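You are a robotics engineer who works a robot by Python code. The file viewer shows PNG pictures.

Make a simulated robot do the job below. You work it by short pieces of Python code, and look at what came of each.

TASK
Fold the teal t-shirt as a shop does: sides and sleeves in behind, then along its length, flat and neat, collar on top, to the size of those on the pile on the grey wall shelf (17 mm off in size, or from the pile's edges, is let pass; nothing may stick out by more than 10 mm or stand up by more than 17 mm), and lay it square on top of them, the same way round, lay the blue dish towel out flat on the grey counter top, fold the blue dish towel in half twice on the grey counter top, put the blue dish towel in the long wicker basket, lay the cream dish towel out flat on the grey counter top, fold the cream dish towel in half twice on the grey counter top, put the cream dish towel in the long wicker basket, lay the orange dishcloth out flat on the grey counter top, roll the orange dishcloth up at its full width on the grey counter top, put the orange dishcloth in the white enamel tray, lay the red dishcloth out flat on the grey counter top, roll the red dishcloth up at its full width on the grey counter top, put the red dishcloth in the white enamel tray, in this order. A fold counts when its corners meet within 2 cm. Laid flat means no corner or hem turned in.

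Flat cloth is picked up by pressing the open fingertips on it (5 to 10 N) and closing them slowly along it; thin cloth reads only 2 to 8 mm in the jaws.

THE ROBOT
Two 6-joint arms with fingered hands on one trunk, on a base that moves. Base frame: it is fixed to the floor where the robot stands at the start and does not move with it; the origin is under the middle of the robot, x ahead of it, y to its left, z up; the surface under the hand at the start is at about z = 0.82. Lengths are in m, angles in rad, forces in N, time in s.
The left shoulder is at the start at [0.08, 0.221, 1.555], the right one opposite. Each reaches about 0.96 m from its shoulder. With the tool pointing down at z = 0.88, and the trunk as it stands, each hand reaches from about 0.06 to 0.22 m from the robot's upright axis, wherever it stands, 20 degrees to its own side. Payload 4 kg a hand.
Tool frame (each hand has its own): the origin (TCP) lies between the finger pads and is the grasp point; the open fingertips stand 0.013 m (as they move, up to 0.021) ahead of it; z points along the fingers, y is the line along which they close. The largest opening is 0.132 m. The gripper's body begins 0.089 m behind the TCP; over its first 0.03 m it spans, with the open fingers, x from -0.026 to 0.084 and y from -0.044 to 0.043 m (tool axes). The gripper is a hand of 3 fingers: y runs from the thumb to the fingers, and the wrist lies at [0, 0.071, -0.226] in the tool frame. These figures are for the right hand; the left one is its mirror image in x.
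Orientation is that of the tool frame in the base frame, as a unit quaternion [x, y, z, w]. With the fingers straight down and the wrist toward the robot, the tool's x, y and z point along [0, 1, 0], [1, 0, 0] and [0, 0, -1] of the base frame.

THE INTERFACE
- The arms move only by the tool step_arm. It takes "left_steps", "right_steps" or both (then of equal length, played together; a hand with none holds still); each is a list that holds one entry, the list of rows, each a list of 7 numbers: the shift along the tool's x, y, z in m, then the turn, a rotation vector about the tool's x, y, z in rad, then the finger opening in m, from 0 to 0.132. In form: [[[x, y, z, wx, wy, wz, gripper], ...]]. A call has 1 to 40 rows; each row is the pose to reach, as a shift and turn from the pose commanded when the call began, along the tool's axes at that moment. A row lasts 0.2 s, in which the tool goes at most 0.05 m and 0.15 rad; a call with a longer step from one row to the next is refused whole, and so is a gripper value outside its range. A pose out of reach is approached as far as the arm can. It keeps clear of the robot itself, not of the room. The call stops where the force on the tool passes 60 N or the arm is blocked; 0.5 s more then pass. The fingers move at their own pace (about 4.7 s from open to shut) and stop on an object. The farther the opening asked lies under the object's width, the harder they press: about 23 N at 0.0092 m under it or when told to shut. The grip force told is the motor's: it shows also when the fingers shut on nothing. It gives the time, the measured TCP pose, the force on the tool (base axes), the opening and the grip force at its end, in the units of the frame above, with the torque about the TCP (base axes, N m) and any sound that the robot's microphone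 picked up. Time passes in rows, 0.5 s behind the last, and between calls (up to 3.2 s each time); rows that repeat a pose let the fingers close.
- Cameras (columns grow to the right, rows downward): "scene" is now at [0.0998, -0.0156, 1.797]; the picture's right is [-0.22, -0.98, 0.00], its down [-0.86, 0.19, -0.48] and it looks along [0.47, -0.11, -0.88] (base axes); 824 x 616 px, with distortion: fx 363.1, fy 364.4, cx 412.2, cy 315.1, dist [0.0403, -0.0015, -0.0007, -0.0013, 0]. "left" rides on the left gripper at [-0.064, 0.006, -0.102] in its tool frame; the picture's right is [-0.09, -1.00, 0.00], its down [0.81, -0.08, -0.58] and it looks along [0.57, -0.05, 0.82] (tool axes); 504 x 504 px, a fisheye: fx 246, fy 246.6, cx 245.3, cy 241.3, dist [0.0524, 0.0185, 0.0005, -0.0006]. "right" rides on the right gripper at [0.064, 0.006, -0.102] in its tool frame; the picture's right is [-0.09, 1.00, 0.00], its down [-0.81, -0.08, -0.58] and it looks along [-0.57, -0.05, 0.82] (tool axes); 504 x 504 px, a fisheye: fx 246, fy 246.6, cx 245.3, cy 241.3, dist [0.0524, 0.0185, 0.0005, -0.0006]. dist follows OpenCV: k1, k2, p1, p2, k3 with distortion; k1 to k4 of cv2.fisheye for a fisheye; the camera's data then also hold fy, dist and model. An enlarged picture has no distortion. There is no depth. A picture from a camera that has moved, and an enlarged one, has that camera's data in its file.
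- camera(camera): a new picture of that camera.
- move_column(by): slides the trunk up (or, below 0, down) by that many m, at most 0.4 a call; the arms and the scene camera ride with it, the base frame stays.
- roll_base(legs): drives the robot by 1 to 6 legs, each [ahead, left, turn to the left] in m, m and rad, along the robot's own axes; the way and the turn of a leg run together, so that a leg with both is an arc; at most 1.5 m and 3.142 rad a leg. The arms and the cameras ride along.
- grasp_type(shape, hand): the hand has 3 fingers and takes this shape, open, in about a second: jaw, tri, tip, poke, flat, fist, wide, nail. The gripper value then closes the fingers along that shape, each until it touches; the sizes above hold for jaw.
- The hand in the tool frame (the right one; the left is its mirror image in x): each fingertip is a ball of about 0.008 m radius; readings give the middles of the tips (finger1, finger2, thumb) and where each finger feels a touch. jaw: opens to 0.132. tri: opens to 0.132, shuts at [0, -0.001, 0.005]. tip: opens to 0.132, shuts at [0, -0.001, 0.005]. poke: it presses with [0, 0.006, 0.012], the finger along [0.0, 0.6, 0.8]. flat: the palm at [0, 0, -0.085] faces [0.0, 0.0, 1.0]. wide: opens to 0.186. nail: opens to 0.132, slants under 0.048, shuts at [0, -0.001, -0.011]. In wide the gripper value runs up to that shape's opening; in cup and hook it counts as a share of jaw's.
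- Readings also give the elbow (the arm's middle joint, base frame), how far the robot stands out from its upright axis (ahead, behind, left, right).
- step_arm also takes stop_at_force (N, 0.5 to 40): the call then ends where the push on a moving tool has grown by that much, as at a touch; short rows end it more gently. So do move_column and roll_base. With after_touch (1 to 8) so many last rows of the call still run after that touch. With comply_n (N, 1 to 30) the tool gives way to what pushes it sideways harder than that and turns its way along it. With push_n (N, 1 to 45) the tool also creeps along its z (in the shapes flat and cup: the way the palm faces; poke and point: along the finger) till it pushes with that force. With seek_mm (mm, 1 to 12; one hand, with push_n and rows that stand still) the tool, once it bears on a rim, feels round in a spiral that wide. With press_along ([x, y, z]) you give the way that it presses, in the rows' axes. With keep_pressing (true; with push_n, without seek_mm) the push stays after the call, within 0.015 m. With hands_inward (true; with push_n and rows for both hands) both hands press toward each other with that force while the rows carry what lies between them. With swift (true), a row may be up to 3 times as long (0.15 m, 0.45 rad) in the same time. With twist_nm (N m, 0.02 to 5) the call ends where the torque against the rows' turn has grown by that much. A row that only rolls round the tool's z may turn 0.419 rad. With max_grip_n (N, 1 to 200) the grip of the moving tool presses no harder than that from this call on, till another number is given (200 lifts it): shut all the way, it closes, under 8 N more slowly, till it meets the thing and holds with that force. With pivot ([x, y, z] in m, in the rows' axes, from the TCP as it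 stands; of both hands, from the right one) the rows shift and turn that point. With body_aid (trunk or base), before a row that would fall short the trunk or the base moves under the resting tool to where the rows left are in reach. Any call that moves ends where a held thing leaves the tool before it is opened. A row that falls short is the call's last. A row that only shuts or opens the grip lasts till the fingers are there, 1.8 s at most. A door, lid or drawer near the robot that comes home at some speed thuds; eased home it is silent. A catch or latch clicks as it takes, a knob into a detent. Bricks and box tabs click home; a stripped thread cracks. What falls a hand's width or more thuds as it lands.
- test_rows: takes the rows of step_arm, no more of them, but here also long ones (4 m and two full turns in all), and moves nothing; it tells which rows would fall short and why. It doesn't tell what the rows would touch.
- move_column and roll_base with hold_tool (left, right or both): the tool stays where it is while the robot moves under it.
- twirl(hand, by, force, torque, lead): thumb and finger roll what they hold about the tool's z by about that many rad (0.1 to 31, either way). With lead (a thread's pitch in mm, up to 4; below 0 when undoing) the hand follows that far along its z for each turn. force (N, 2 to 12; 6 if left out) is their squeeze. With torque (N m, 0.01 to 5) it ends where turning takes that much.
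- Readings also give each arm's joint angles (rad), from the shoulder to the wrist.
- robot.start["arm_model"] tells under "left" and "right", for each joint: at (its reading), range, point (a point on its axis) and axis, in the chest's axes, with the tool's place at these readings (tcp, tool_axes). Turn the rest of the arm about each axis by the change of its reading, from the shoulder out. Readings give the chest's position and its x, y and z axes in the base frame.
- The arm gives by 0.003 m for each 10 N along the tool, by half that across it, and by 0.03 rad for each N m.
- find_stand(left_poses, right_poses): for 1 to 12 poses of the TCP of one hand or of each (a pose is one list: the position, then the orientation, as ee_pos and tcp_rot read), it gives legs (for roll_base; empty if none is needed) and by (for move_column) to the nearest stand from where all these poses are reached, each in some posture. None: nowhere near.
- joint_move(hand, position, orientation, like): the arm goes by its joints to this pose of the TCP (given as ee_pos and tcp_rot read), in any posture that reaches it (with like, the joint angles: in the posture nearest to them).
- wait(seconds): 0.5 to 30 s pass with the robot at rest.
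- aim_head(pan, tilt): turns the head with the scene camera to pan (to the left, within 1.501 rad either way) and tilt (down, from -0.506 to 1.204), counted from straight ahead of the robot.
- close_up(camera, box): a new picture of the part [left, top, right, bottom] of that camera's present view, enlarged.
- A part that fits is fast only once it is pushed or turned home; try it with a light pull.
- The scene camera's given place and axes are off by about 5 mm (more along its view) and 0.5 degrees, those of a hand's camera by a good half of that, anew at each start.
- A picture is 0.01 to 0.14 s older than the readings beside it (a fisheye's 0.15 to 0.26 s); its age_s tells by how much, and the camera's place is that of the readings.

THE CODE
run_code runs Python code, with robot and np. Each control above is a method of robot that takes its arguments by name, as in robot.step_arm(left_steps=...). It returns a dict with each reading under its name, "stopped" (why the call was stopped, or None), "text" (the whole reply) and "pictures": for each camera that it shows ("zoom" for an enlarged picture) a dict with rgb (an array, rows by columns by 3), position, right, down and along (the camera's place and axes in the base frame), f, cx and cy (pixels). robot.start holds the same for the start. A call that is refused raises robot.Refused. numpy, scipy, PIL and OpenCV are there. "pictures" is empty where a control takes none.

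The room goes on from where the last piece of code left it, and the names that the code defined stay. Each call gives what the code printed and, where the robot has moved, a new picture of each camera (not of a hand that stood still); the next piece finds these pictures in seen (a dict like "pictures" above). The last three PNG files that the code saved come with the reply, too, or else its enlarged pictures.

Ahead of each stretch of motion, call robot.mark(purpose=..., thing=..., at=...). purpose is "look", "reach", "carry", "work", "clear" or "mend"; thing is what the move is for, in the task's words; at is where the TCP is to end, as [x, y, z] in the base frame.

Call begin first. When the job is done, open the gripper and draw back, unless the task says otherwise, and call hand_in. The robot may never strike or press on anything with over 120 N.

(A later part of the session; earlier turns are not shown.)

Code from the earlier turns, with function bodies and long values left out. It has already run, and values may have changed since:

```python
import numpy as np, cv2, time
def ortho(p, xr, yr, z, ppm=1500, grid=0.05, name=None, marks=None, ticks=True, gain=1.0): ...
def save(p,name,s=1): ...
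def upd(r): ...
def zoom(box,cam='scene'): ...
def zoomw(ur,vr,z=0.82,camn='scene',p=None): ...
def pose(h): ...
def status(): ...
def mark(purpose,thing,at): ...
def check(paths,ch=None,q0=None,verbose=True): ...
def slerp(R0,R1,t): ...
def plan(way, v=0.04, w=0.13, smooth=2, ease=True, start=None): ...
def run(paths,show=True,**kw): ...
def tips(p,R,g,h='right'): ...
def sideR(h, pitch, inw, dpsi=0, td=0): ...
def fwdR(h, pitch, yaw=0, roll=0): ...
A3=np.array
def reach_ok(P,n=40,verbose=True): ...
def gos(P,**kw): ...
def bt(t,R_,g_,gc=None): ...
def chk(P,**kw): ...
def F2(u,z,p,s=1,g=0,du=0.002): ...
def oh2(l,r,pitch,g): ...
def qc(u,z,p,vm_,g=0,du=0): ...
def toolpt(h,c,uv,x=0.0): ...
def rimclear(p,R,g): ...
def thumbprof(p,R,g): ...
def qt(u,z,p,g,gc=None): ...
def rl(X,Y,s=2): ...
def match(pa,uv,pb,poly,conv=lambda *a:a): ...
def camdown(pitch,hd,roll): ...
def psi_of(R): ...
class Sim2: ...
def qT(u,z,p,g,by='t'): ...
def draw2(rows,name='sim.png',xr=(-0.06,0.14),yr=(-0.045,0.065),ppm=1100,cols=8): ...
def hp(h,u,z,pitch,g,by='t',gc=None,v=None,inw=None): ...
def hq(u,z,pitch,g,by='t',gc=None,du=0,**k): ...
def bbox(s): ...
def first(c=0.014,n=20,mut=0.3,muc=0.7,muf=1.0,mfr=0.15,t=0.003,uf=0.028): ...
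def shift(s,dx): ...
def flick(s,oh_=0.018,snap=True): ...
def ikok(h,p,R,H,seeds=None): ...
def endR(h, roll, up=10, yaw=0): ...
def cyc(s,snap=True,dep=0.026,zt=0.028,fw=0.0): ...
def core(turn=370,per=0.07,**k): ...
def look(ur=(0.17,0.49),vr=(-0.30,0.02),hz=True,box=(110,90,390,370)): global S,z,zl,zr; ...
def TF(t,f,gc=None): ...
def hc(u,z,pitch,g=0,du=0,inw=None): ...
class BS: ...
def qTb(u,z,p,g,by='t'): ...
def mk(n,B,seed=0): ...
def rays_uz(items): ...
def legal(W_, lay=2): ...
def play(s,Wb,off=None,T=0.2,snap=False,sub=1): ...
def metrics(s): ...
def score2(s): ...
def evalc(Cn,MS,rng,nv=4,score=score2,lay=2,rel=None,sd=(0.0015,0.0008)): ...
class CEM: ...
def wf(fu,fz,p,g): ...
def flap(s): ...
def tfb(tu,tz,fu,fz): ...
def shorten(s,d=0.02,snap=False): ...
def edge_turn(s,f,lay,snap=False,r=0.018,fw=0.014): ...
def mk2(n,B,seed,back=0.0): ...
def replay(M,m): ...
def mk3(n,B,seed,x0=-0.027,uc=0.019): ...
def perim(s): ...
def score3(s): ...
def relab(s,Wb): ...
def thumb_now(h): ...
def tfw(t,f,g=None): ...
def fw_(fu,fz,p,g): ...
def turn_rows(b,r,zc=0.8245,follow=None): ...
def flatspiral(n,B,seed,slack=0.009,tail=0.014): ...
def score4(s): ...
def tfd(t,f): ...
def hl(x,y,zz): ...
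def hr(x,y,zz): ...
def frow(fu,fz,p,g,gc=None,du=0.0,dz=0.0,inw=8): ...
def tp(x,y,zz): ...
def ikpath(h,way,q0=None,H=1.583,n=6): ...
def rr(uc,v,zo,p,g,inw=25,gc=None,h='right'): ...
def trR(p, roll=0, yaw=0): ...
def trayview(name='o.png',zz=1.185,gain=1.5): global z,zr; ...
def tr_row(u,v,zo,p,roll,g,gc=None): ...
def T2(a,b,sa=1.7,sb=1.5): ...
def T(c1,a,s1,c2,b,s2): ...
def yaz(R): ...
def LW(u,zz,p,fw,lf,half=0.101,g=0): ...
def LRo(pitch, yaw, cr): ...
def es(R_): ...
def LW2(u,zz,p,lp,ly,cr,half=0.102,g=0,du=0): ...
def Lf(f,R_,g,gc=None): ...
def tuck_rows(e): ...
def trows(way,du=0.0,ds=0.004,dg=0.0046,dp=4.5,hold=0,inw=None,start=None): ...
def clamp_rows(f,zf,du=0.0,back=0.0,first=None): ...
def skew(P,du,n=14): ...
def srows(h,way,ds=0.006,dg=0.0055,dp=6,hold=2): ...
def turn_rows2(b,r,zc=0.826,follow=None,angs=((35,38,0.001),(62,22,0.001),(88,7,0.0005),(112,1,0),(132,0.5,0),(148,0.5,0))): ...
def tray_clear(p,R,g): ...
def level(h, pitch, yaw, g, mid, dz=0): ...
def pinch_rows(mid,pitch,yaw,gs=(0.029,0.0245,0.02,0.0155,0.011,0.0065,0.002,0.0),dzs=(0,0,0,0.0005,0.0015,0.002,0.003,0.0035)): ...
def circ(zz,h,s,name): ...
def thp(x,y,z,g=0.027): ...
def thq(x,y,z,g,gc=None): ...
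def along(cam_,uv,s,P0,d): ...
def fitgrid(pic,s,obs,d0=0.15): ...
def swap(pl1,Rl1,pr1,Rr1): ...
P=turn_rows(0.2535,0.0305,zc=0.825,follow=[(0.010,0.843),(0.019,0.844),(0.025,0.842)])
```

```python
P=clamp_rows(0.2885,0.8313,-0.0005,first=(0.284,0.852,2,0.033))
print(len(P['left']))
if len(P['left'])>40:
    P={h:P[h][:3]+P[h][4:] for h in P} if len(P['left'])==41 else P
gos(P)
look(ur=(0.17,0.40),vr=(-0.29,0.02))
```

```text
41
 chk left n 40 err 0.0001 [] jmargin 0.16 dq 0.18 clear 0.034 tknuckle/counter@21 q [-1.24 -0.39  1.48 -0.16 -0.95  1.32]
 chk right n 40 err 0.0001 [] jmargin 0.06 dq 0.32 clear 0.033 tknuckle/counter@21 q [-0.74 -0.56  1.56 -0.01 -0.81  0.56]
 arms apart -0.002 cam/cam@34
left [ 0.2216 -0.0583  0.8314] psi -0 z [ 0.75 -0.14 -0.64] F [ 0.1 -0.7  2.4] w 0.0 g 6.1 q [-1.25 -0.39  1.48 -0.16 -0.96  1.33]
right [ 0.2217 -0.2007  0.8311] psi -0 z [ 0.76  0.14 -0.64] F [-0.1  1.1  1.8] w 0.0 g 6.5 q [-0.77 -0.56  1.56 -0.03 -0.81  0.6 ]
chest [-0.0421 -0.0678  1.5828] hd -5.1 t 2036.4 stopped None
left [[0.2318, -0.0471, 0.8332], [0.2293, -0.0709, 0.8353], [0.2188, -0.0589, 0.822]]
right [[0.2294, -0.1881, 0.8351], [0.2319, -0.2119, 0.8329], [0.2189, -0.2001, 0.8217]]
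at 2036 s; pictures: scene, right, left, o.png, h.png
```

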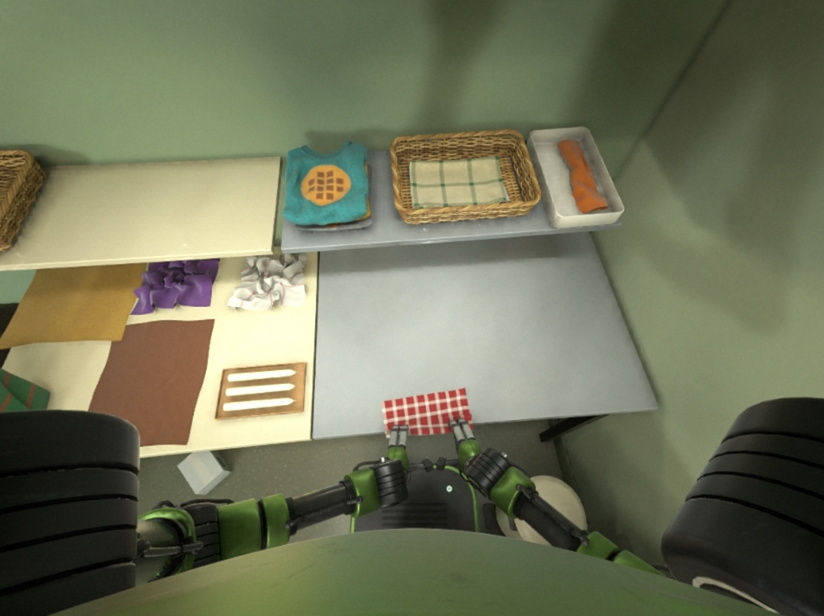

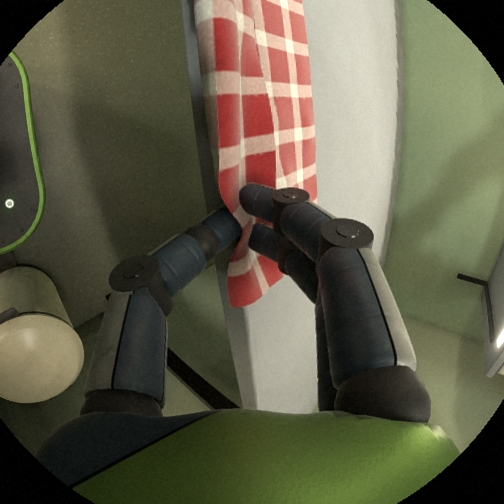

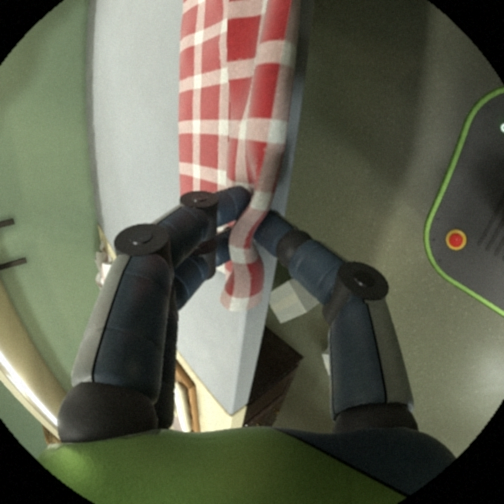

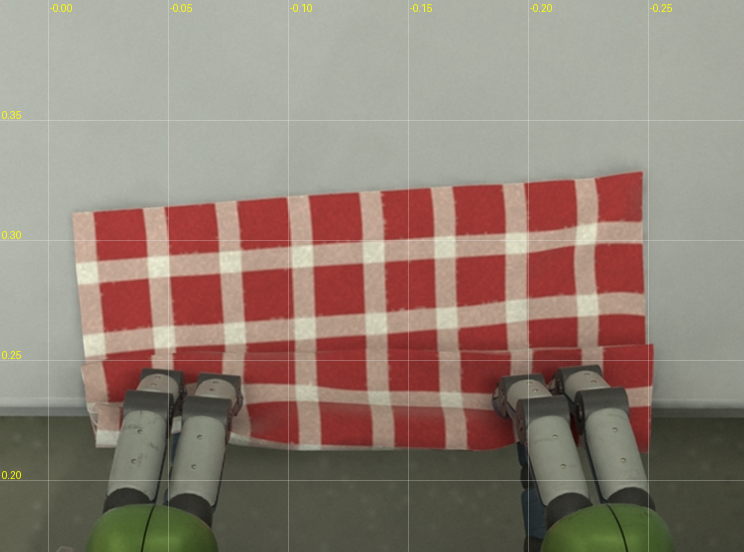

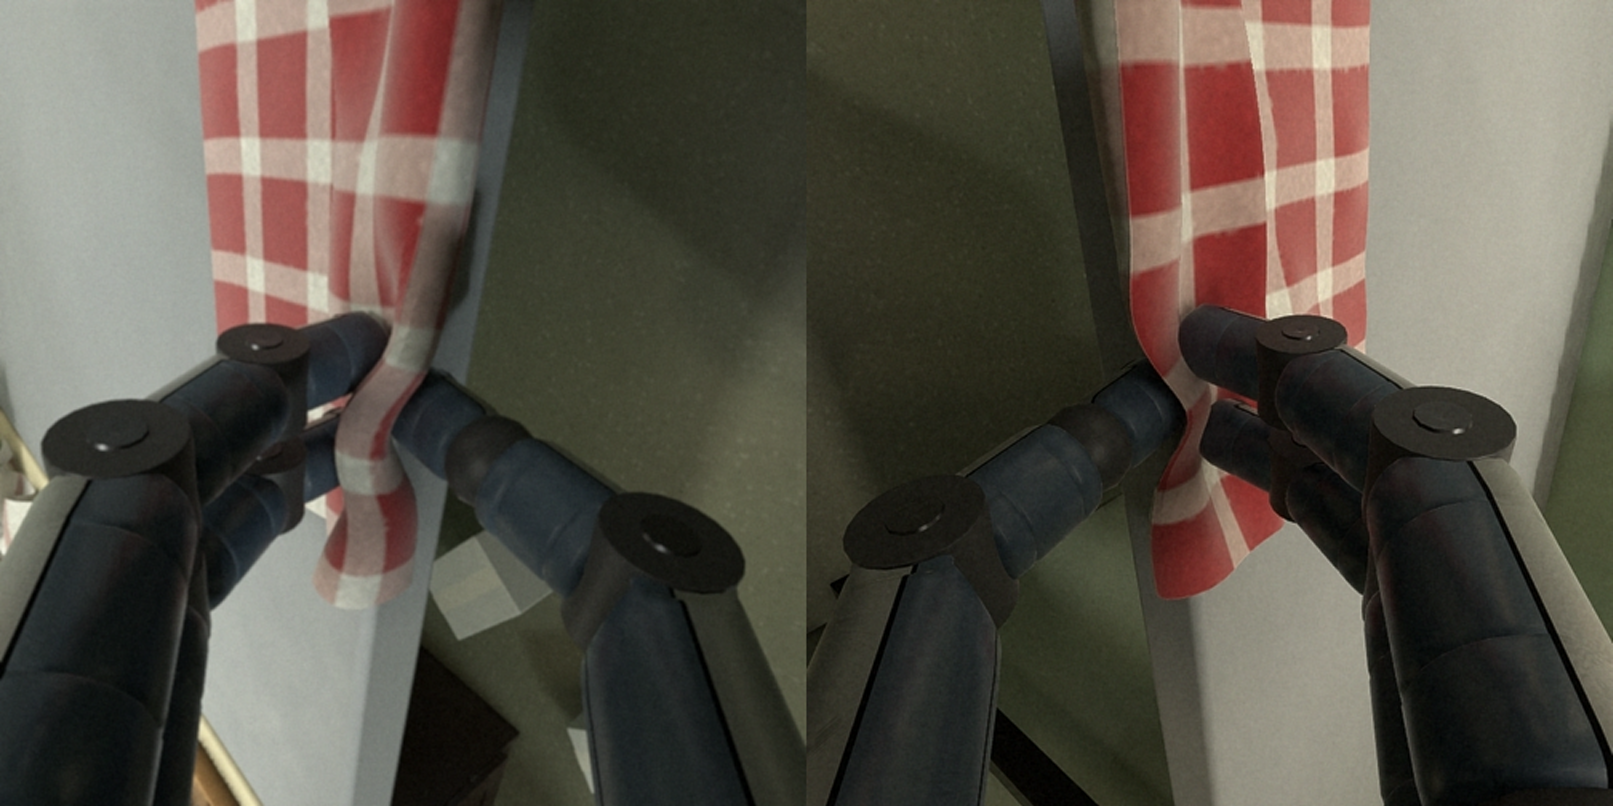

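```python
def turn_rows3(bs,zc=0.8255,follow=((0.008,0.846),(0.014,0.846)),angs=((42,35,0.0015,4),(68,18,0.001,3),(90,4,0,3),(113,1,-0.0005,3),(135,0.5,-0.001,3)),r0=0.223):
    P={}
    for h in ('left','right'):
        b=bs[h]; r=b-r0; prev=A3(thumb_now(h)[0]); prev[3]=0; rows=[]
        for ang,p,dr,n in angs:
            cu=b-(r+dr)*np.cos(np.radians(ang)); cz=zc+(r+dr)*np.sin(np.radians(ang))
            w=A3([cu-0.0085*np.cos(np.radians(p)),cz-0.0085*np.sin(np.radians(p)),p,0])
            for i in range(1,n+1):
                x=prev+(w-prev)*i/n; rows.append(hp(h,x[0],x[1],x[2],0.0))
            prev=w
        e=prev; rows.append((rows[-1][0],rows[-1][1],0.014))
        rows+= [hp(h,e[0]+0.001,e[1],1,0.014),hp(h,e[0]+0.002,e[1]+0.0005,1.3,0.019),hp(h,e[0]+0.003,e[1]+0.001,1.6,0.0245),hp(h,e[0]+0.004,e[1]+0.001,2,0.03)]
        rows+= [hp(h,e[0]+a,zz,2,0.03) for a,zz in follow]
        P[h]=rows; print(h,'end',e.round(4))
    return P
P=turn_rows3({'left':0.2505,'right':0.258},follow=((0.008,0.8455),(0.012,0.8455),(0.016,0.8455)))
gos(P)
look(ur=(0.17,0.40),vr=(-0.29,0.02))
```

```text
left end [0.2607 0.8442 0.5    0.    ]
right end [0.2735 0.8495 0.5    0.    ]
 chk left n 24 err 0.0001 [] jmargin 0.18 dq 0.14 clear 0.043 fknuckle/counter@15 q [-0.42 -0.01  1.29  0.42 -1.82  0.45]
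 chk right n 24 err 0.0001 [] jmargin 0.03 dq 0.15 clear 0.042 tknuckle/counter@1 q [-0.26  0.03  1.25  0.22 -1.92  0.12]
 arms apart -0.002 cam/cam@0
left [ 0.3011 -0.0573  0.8492] psi -0 z [ 0.03 -0.14 -0.99] F [-0.  -1.1 -0.5] w 0.0296 g 0.0 q [-0.42 -0.01  1.3   0.42 -1.83  0.44]
right [ 0.314  -0.2016  0.8488] psi 0 z [ 0.03  0.13 -0.99] F [1.  1.1 0.2] w 0.0306 g 0.0 q [-0.26  0.02  1.26  0.22 -1.92  0.12]
chest [-0.0395 -0.068   1.5828] hd -5.1 t 2042.4 stopped None
left [[0.3243, -0.0462, 0.8432], [0.3241, -0.07, 0.8466], [0.2772, -0.0578, 0.8445]]
right [[0.337, -0.1889, 0.8462], [0.3372, -0.2127, 0.8429], [0.2901, -0.2012, 0.8441]]
at 2042 s; pictures: scene, right, left, o.png, h.png
```

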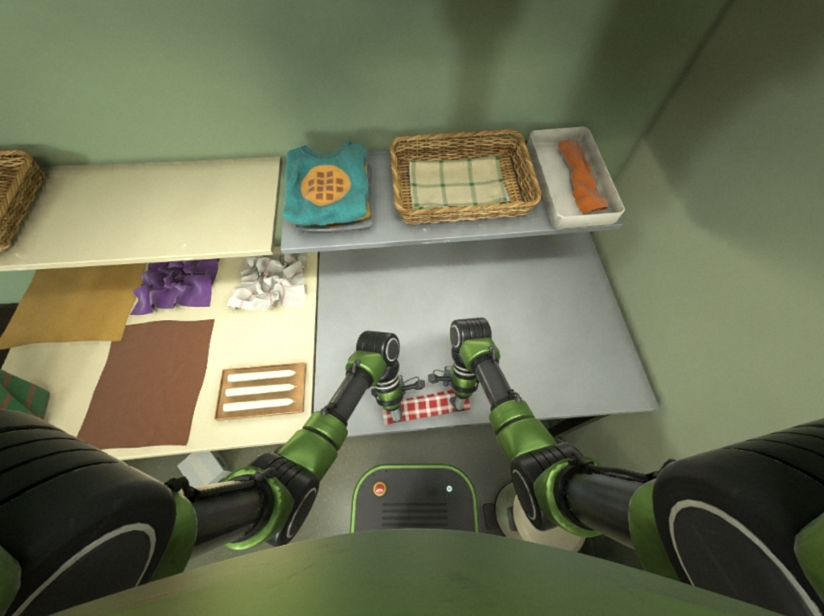

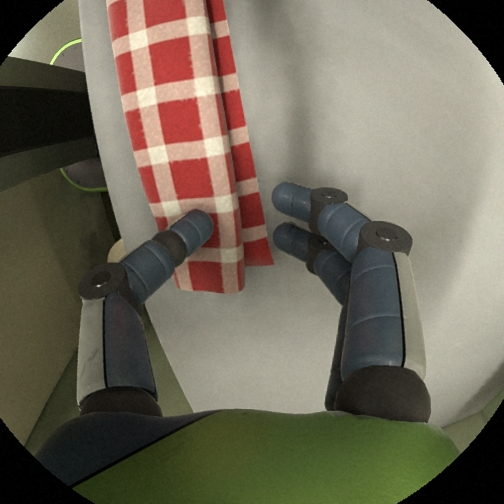

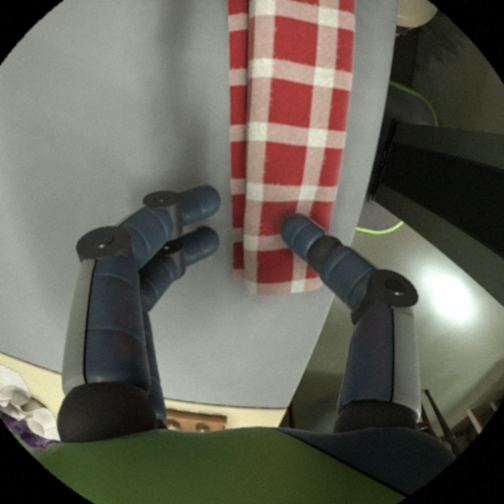

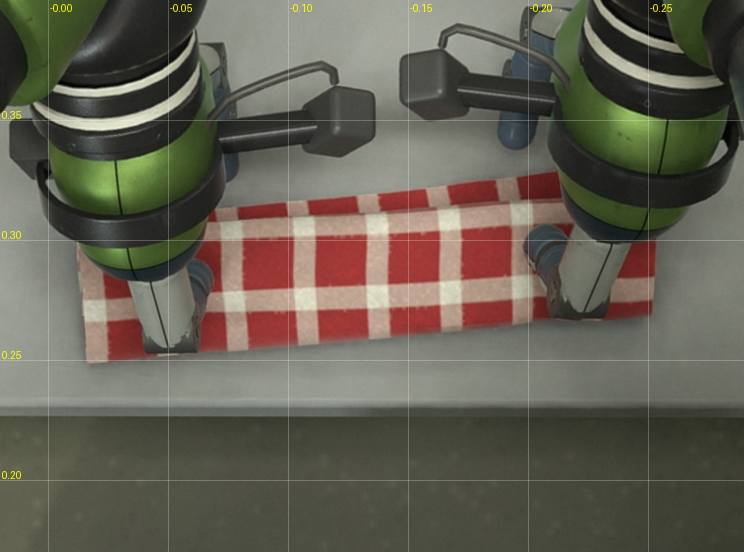

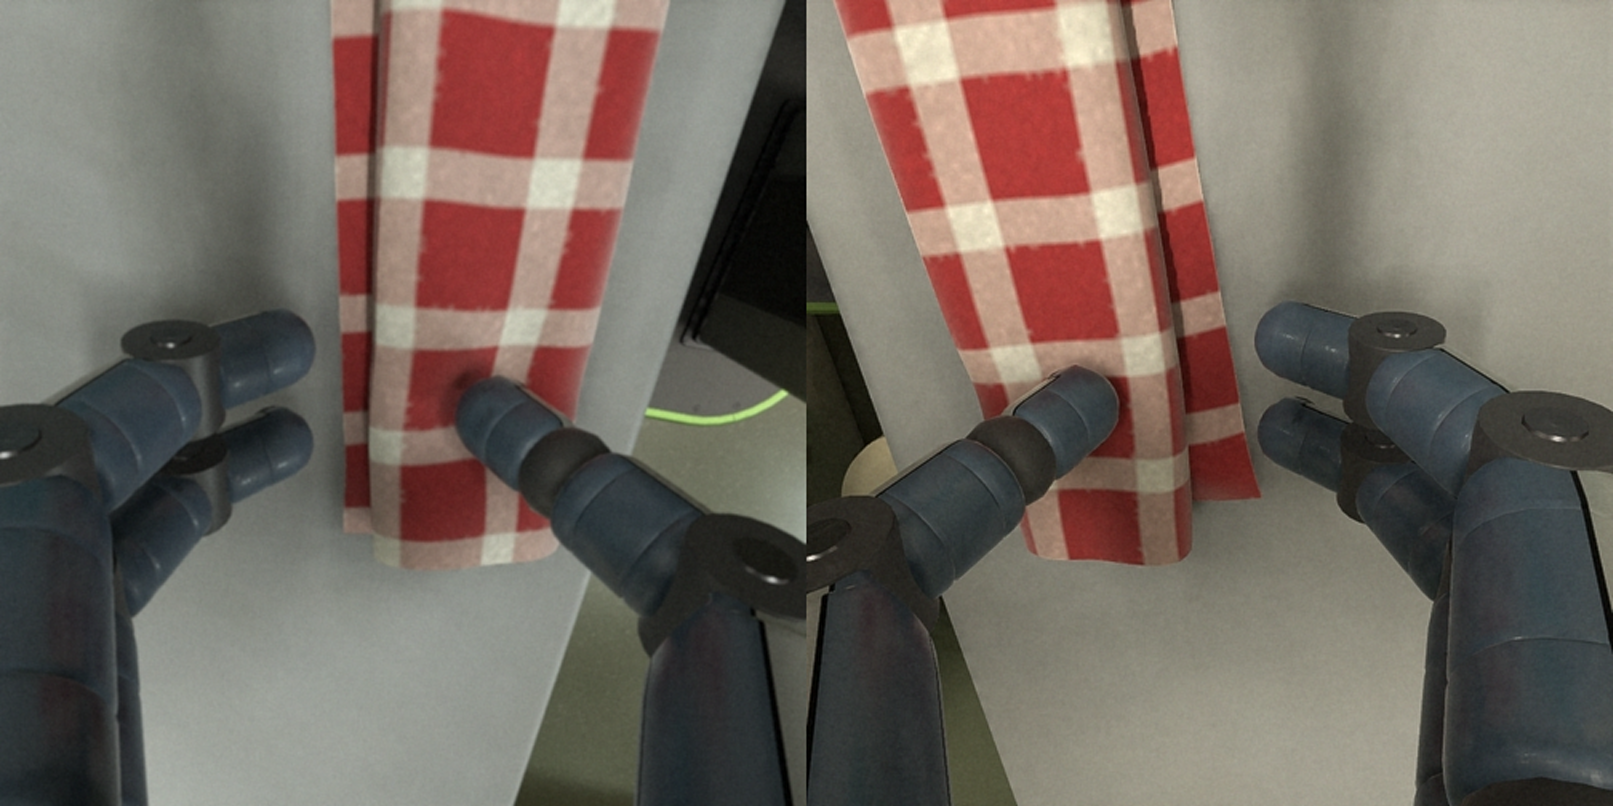

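```python
P=clamp_rows(0.2775,0.8317,-0.0068,first=(0.277,0.853,2,0.033))
print(len(P['left']))
gos(P)
look(ur=(0.17,0.36),vr=(-0.29,0.02))
```

```text
37
 chk left n 37 err 0.0001 [] jmargin 0.16 dq 0.19 clear 0.038 tknuckle/counter@30 q [-1.24 -0.39  1.48 -0.16 -0.95  1.32]
 chk right n 37 err 0.0001 [] jmargin 0.06 dq 0.34 clear 0.029 tknuckle/counter@20 q [-0.74 -0.56  1.56 -0.01 -0.81  0.56]
 arms apart -0.002 cam/cam@31
left [ 0.2218 -0.0584  0.8314] psi -0 z [ 0.76 -0.13 -0.64] F [-0.1 -0.5  1.8] w 0.0 g 6.2 q [-1.26 -0.39  1.48 -0.17 -0.96  1.34]
right [ 0.2216 -0.1999  0.8322] psi -0 z [ 0.75  0.14 -0.64] F [-0.2  0.9  1.4] w 0.0 g 5.7 q [-0.76 -0.56  1.57 -0.02 -0.82  0.58]
chest [-0.0422 -0.0678  1.5829] hd -5.1 t 2050.6 stopped None
left [[0.232, -0.0472, 0.8333], [0.2295, -0.071, 0.8353], [0.2191, -0.0589, 0.822]]
right [[0.2294, -0.1874, 0.8362], [0.2318, -0.2112, 0.8339], [0.2188, -0.1993, 0.8228]]
at 2051 s; pictures: scene, right, left, o.png, h.png
```

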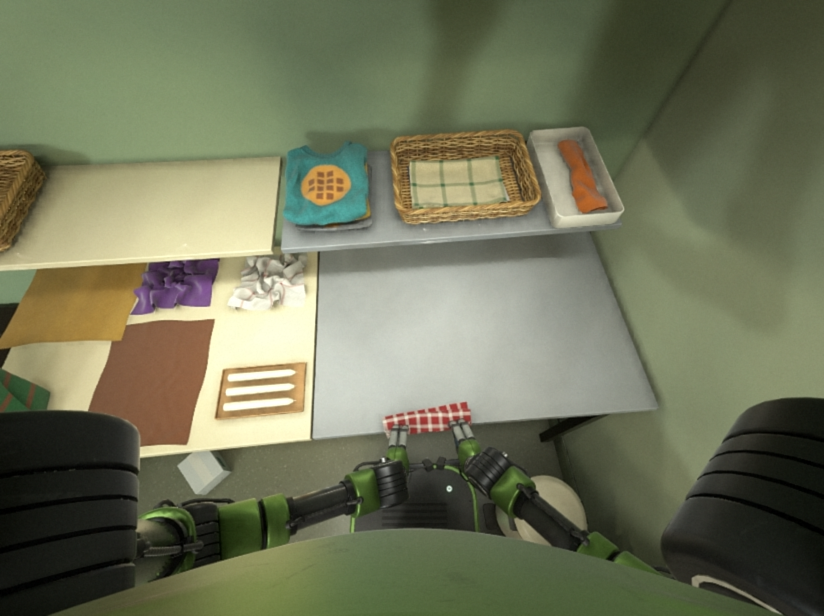

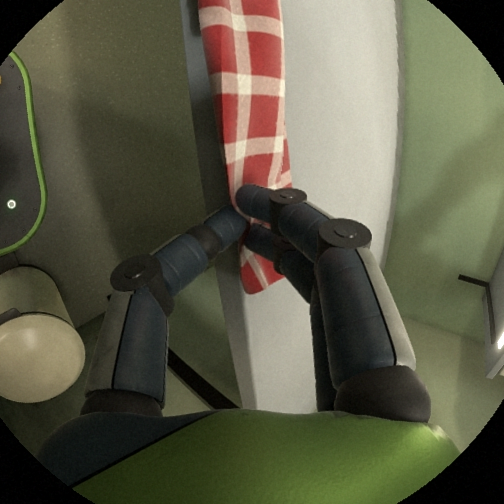

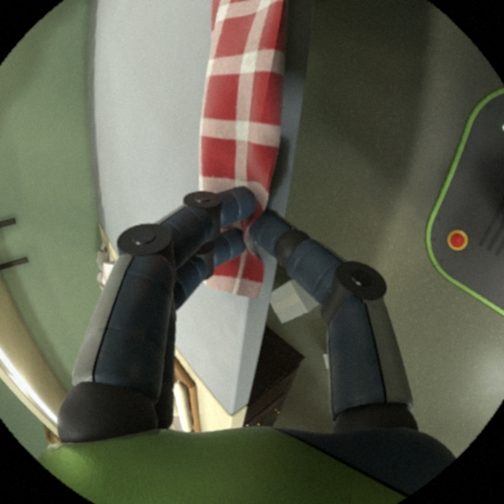

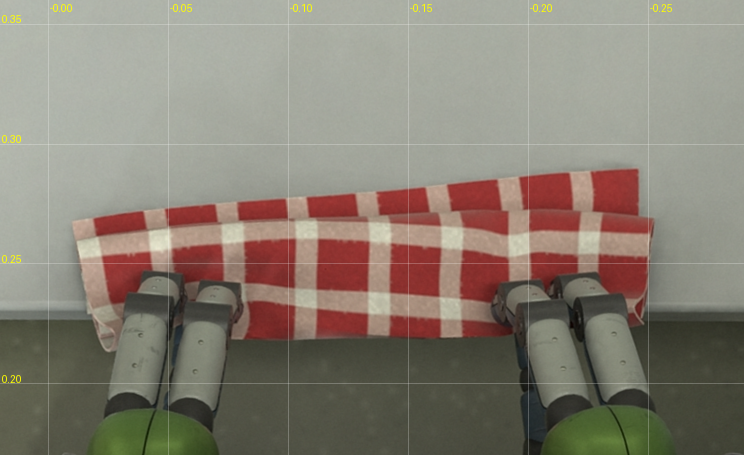

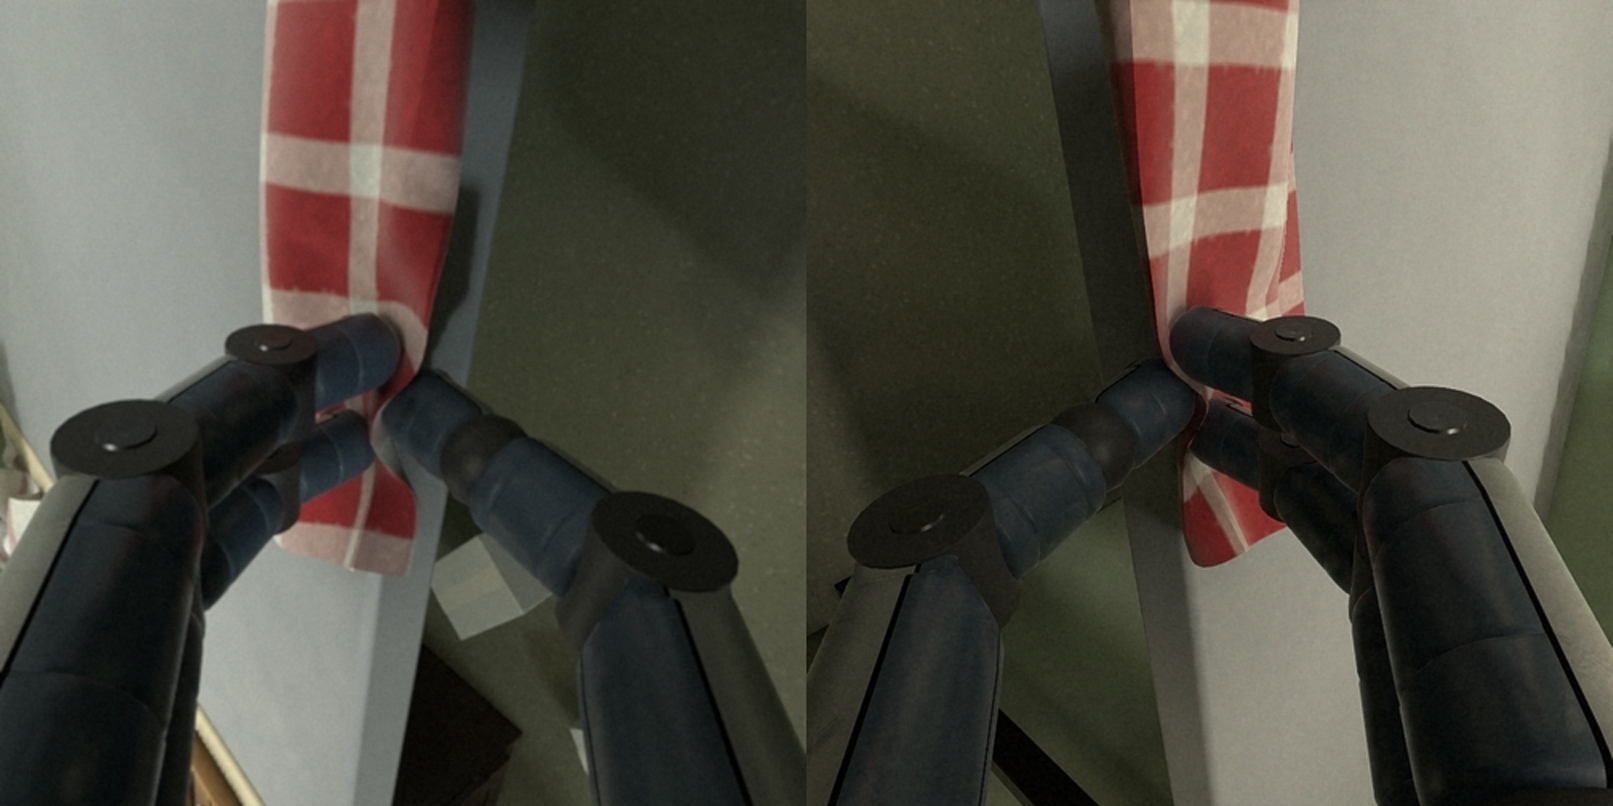

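```python
P=turn_rows3({'left':0.2575,'right':0.262},zc=0.826,r0=0.2245,angs=((35,38,0.001,4),(62,22,0.001,3),(88,7,0.0005,3),(112,1,0,3),(132,0.5,0,3),(148,0.5,0,2)),follow=((0.007,0.8455),(0.011,0.8465),(0.015,0.8475)))
gos(P)
look(ur=(0.17,0.40),vr=(-0.29,0.02))
```

```text
left end [0.277  0.8434 0.5    0.    ]
right end [0.2853 0.8458 0.5    0.    ]
 chk left n 26 err 0.0001 [] jmargin 0.16 dq 0.12 clear 0.042 fknuckle/counter@17 q [-0.4   0.03  1.26  0.41 -1.83  0.43]
 chk right n 26 err 0.0001 [] jmargin 0.02 dq 0.15 clear 0.042 tknuckle/counter@1 q [-0.25  0.06  1.22  0.22 -1.92  0.12]
 arms apart -0.002 cam/cam@0
left [ 0.3167 -0.0578  0.8511] psi 0 z [ 0.03 -0.14 -0.99] F [-0.4 -1.2 -0.4] w 0.0291 g 0.0 q [-0.4   0.02  1.27  0.41 -1.83  0.43]
right [ 0.3249 -0.2017  0.8504] psi 0 z [ 0.03  0.14 -0.99] F [ 1.1  1.5 -0.2] w 0.0301 g 0.2 q [-0.26  0.05  1.24  0.22 -1.92  0.12]
chest [-0.0393 -0.0681  1.5828] hd -5.1 t 2056.8 stopped None
left [[0.3399, -0.0466, 0.8453], [0.3398, -0.0704, 0.8486], [0.2929, -0.0584, 0.8463]]
right [[0.348, -0.1891, 0.8479], [0.3481, -0.2129, 0.8446], [0.3011, -0.2012, 0.8456]]
at 2057 s; pictures: scene, right, left, o.png, h.png
```

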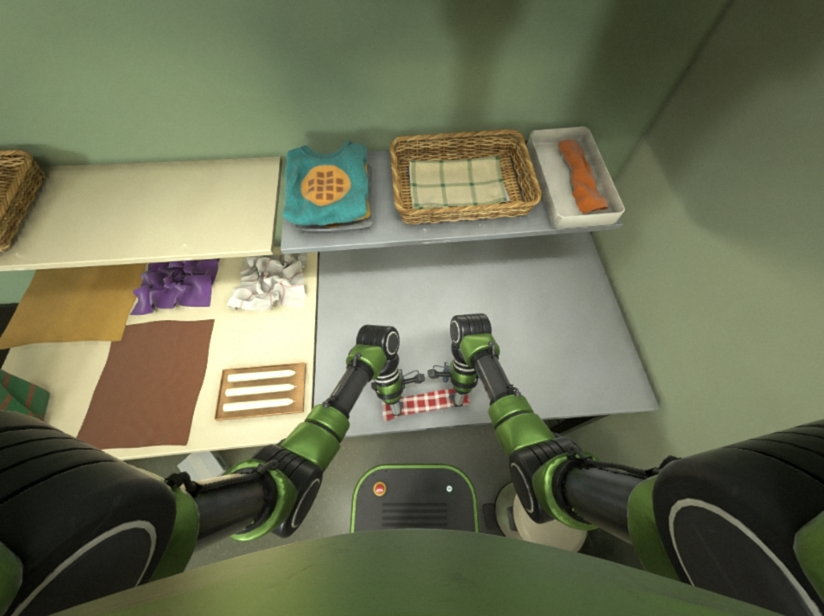

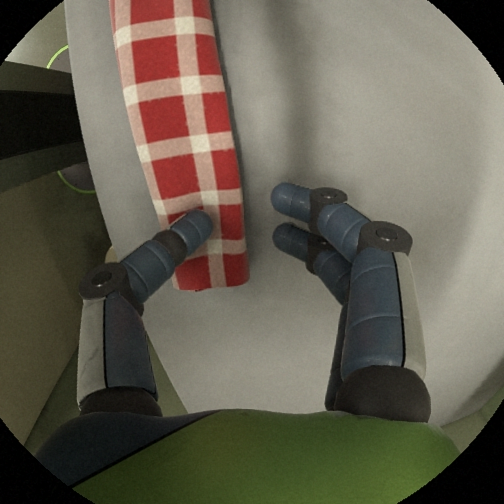

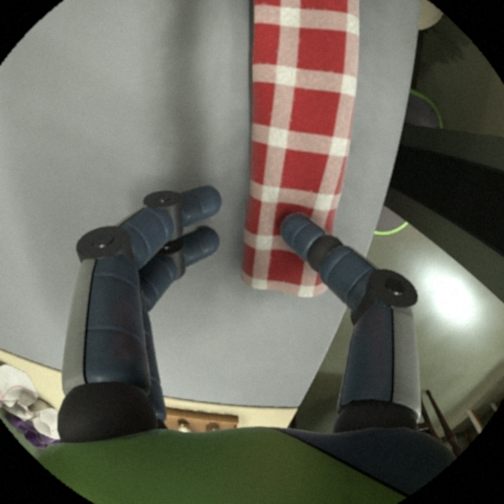

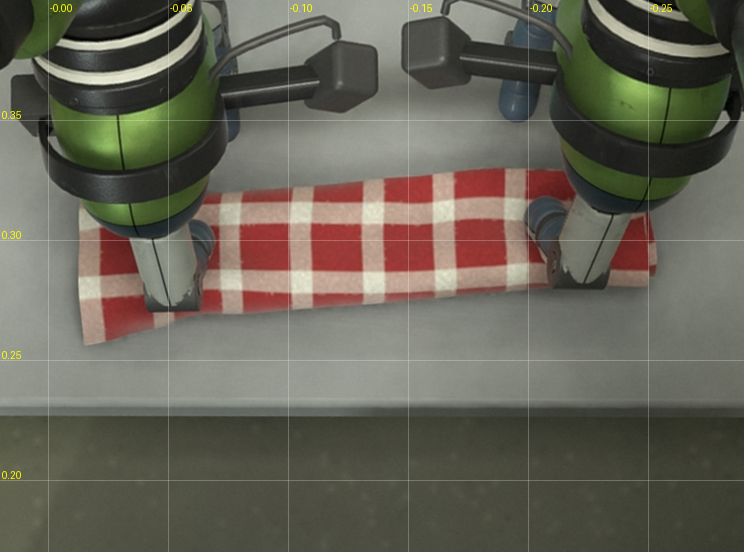

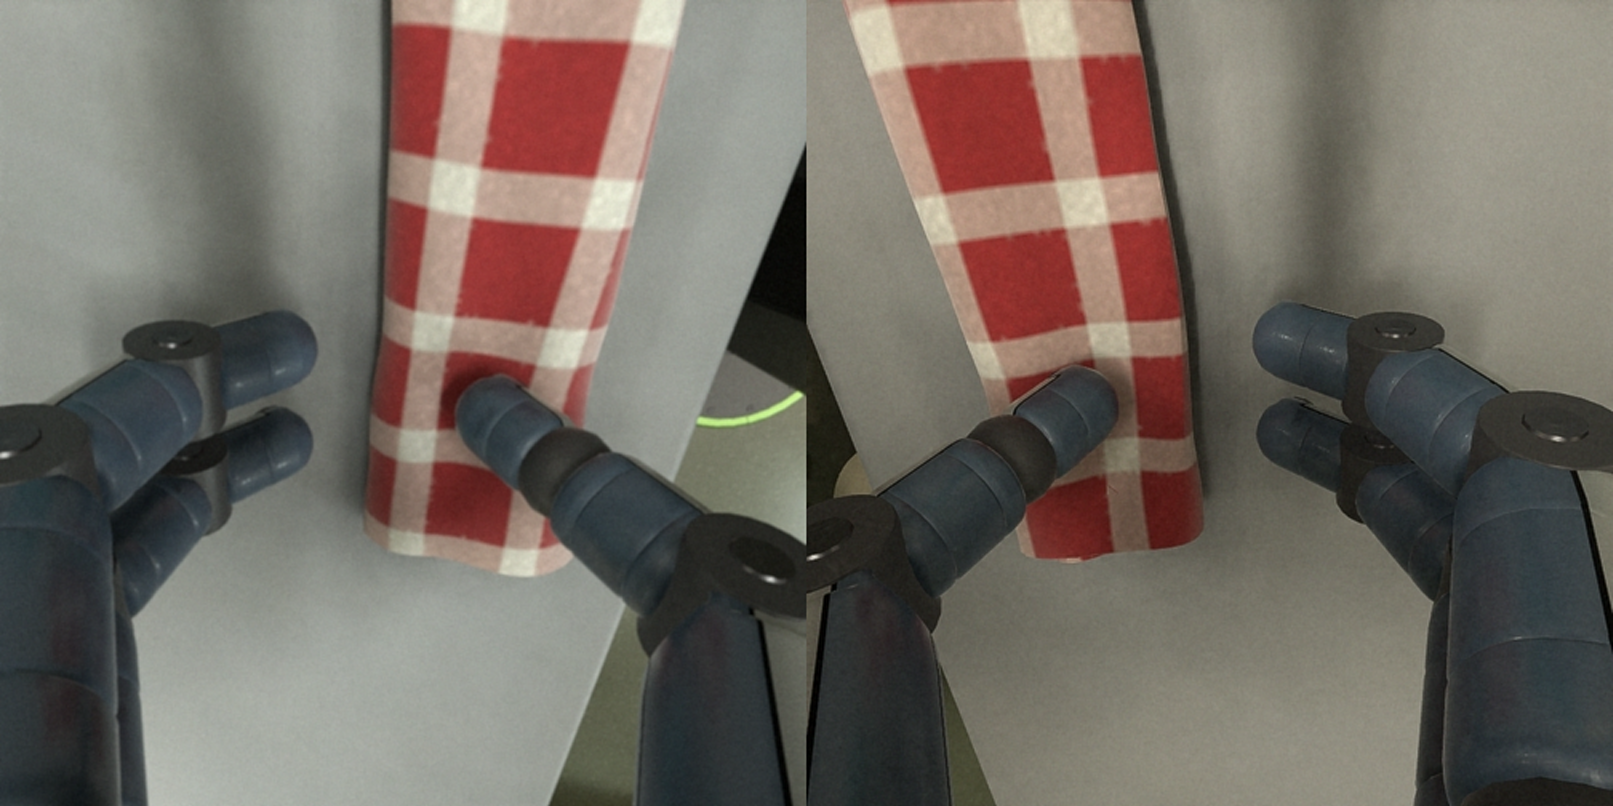

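```python
pl,Rl=pose('left')[:2]; pr,Rr=pose('right')[:2]
RlE=sideR('left',14,42)
wl=[(pl+A3([0,0.006,0.018]),slerp(Rl,RlE,0.1),0.029),(A3([0.305,0.02,0.893]),slerp(Rl,RlE,0.6),0.029),(A3([0.298,0.085,0.90]),RlE,0.029)]
tgt=rr(0.291,-0.106,0.868,3,0.059,18)
wr=[(pr+A3([-0.002,0.002,0.018]),slerp(Rr,tgt[1],0.1),0.034),(A3([0.305,-0.16,0.879]),slerp(Rr,tgt[1],0.55),0.047),tgt]
P=plan({'left':wl,'right':wr},v=0.02)
mark('clear','red dishcloth',tgt[0])
gos(P)
upd(robot.wait(seconds=1.0))
zl=zoomw((0.25,0.33),(-0.05,0.01),0.83,'left'); save(zl,'a.png',1.7)
z=zoomw((0.2,0.38),(-0.31,0.04)); ortho(z,(0.2,0.38),(-0.29,0.02),0.828,ppm=2800,name='o.png')
```

```text
chk left n 11 err 0.0000 [] jmargin 0.01 dq 0.14 clear 0.049 tknuckle/counter@0 q [ 0.41 -0.19  1.49  0.37 -2.   -0.65]
 chk right n 11 err 0.0000 [] jmargin 0.03 dq 0.04 clear 0.049 tknuckle/counter@0 q [-0.43 -0.02  1.36  0.46 -1.88  0.24]
 arms apart 0.003 cam/cam@0
left [0.2983 0.085  0.8999] psi -0 z [ 0.17 -0.67 -0.72] F [-0.6 -2.  -0.5] w 0.0291 g 0.1 q [ 0.42 -0.2   1.5   0.37 -2.   -0.65]
right [ 0.2911 -0.1052  0.875 ] psi -0 z [ 0.05  0.31 -0.95] F [1.1 0.9 0.9] w 0.0582 g 0.1 q [-0.44 -0.03  1.37  0.47 -1.88  0.25]
chest [-0.0401 -0.0672  1.5828] hd -5.1 t 2059.4 stopped None
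at 2060 s; pictures: scene, right, left, a.png, o.png
```

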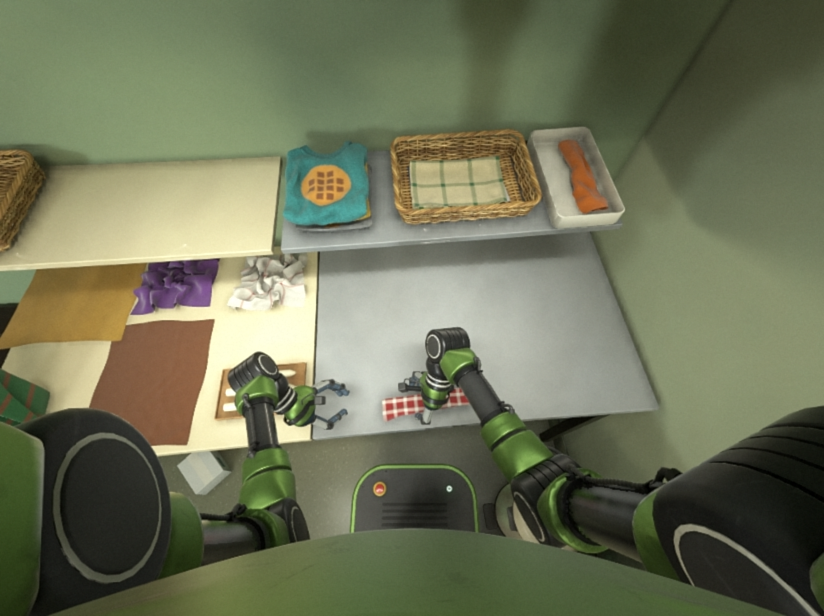

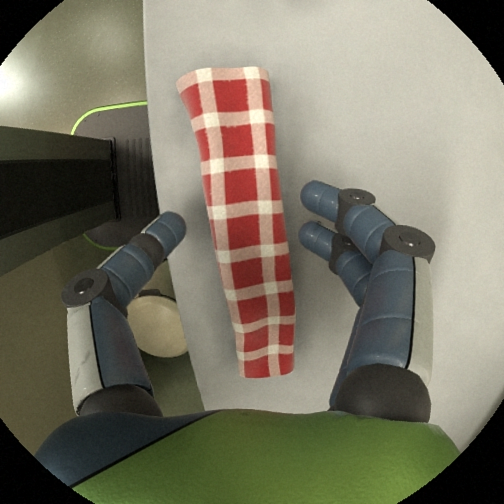

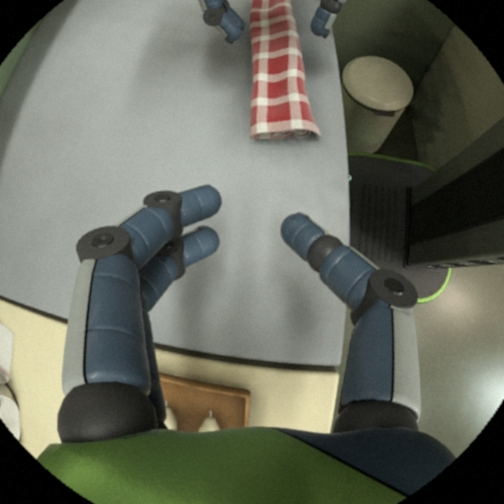

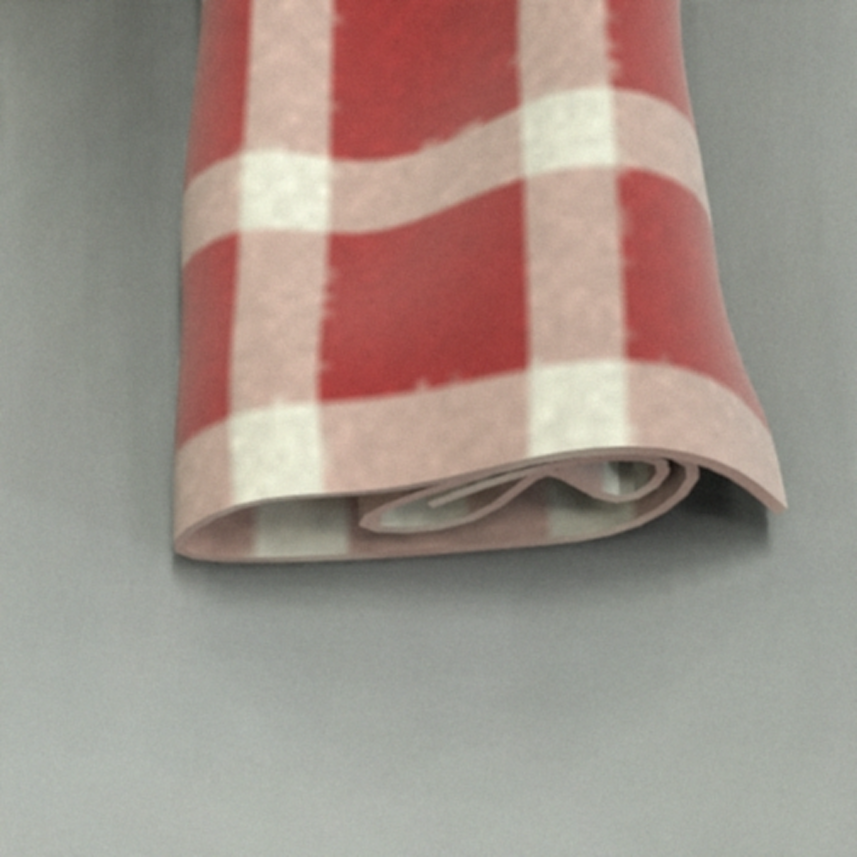

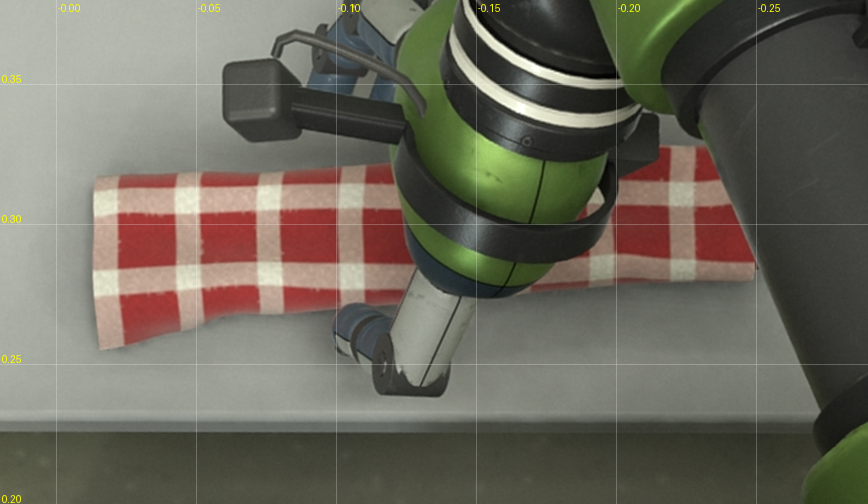

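```python
import time, inspect
status()
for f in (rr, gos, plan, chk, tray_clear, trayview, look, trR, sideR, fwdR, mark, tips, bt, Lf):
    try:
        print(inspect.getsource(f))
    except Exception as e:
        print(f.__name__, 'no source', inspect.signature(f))
```

```text
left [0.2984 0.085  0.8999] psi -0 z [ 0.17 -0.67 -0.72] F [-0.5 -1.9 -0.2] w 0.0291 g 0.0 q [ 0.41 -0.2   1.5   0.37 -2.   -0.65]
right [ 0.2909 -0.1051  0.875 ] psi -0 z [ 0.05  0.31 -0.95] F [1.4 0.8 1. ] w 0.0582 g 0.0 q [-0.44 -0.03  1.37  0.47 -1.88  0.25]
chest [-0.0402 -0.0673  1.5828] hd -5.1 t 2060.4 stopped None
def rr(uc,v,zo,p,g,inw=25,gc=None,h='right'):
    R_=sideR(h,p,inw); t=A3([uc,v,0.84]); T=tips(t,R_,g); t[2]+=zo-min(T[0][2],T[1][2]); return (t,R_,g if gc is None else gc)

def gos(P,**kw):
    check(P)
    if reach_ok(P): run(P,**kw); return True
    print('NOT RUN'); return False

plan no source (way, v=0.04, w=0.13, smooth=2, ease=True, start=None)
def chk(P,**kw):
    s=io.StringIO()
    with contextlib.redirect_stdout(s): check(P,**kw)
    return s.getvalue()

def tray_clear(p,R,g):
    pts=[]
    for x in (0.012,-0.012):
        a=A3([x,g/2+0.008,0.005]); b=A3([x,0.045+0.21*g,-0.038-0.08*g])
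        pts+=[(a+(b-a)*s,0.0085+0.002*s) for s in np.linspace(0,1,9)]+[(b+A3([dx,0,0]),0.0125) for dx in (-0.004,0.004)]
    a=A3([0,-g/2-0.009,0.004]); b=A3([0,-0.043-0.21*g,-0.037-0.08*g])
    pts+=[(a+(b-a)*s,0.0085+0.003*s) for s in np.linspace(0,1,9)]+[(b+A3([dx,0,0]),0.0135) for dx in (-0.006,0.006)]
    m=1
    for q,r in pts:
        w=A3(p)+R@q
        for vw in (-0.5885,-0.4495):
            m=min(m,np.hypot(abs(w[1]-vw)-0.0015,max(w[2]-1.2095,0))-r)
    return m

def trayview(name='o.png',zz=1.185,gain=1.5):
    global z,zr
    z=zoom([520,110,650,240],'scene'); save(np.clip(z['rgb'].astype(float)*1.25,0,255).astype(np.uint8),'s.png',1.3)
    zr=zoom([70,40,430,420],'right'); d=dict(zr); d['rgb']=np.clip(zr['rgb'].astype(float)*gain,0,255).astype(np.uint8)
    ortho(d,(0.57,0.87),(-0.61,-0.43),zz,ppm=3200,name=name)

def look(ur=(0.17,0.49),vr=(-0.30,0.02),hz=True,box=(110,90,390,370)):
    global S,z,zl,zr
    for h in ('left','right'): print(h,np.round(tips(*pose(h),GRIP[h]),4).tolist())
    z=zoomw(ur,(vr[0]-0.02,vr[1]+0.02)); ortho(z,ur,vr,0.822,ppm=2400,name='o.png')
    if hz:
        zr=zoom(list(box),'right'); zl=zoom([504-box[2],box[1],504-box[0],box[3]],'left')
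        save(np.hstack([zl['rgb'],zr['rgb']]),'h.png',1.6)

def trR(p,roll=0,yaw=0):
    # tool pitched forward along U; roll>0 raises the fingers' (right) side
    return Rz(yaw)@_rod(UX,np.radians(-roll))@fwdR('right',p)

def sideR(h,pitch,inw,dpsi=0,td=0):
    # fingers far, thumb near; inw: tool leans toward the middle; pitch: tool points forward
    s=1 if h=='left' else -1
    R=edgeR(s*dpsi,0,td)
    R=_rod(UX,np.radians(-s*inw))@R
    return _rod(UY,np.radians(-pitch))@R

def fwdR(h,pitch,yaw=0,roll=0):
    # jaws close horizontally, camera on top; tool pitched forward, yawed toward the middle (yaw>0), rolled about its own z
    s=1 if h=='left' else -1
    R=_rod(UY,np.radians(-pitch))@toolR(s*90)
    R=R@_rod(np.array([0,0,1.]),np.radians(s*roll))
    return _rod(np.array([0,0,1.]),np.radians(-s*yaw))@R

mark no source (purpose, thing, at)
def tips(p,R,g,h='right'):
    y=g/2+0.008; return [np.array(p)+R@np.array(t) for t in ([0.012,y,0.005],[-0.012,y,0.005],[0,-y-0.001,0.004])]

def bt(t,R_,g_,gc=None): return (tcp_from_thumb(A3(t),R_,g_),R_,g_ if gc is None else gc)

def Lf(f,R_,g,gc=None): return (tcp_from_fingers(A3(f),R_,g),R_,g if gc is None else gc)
at 2060 s; pictures: none, as the robot has not moved
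```

```python
look(ur=(0.2,0.42),vr=(-0.30,0.04))
z=zoom([520,110,650,240],'scene'); save(np.clip(z['rgb'].astype(float)*1.25,0,255).astype(np.uint8),'s.png',1.3)
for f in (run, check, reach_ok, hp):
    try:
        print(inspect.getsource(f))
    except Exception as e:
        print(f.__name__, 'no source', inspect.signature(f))
```

```text
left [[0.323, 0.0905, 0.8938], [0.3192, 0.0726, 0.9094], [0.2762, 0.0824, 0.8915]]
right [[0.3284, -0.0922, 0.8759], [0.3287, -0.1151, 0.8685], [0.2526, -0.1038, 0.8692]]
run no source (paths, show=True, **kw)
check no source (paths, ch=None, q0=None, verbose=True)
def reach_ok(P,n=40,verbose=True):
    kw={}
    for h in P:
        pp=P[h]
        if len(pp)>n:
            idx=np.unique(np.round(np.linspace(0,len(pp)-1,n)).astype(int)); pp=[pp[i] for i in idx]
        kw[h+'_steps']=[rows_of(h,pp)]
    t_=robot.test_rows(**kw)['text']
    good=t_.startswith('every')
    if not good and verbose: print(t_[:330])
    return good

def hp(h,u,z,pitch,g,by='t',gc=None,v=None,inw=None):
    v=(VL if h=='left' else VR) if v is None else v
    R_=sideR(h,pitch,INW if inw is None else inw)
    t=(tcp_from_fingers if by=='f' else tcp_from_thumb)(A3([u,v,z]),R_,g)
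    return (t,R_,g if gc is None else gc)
at 2060 s; pictures: o.png, h.png, s.png
```

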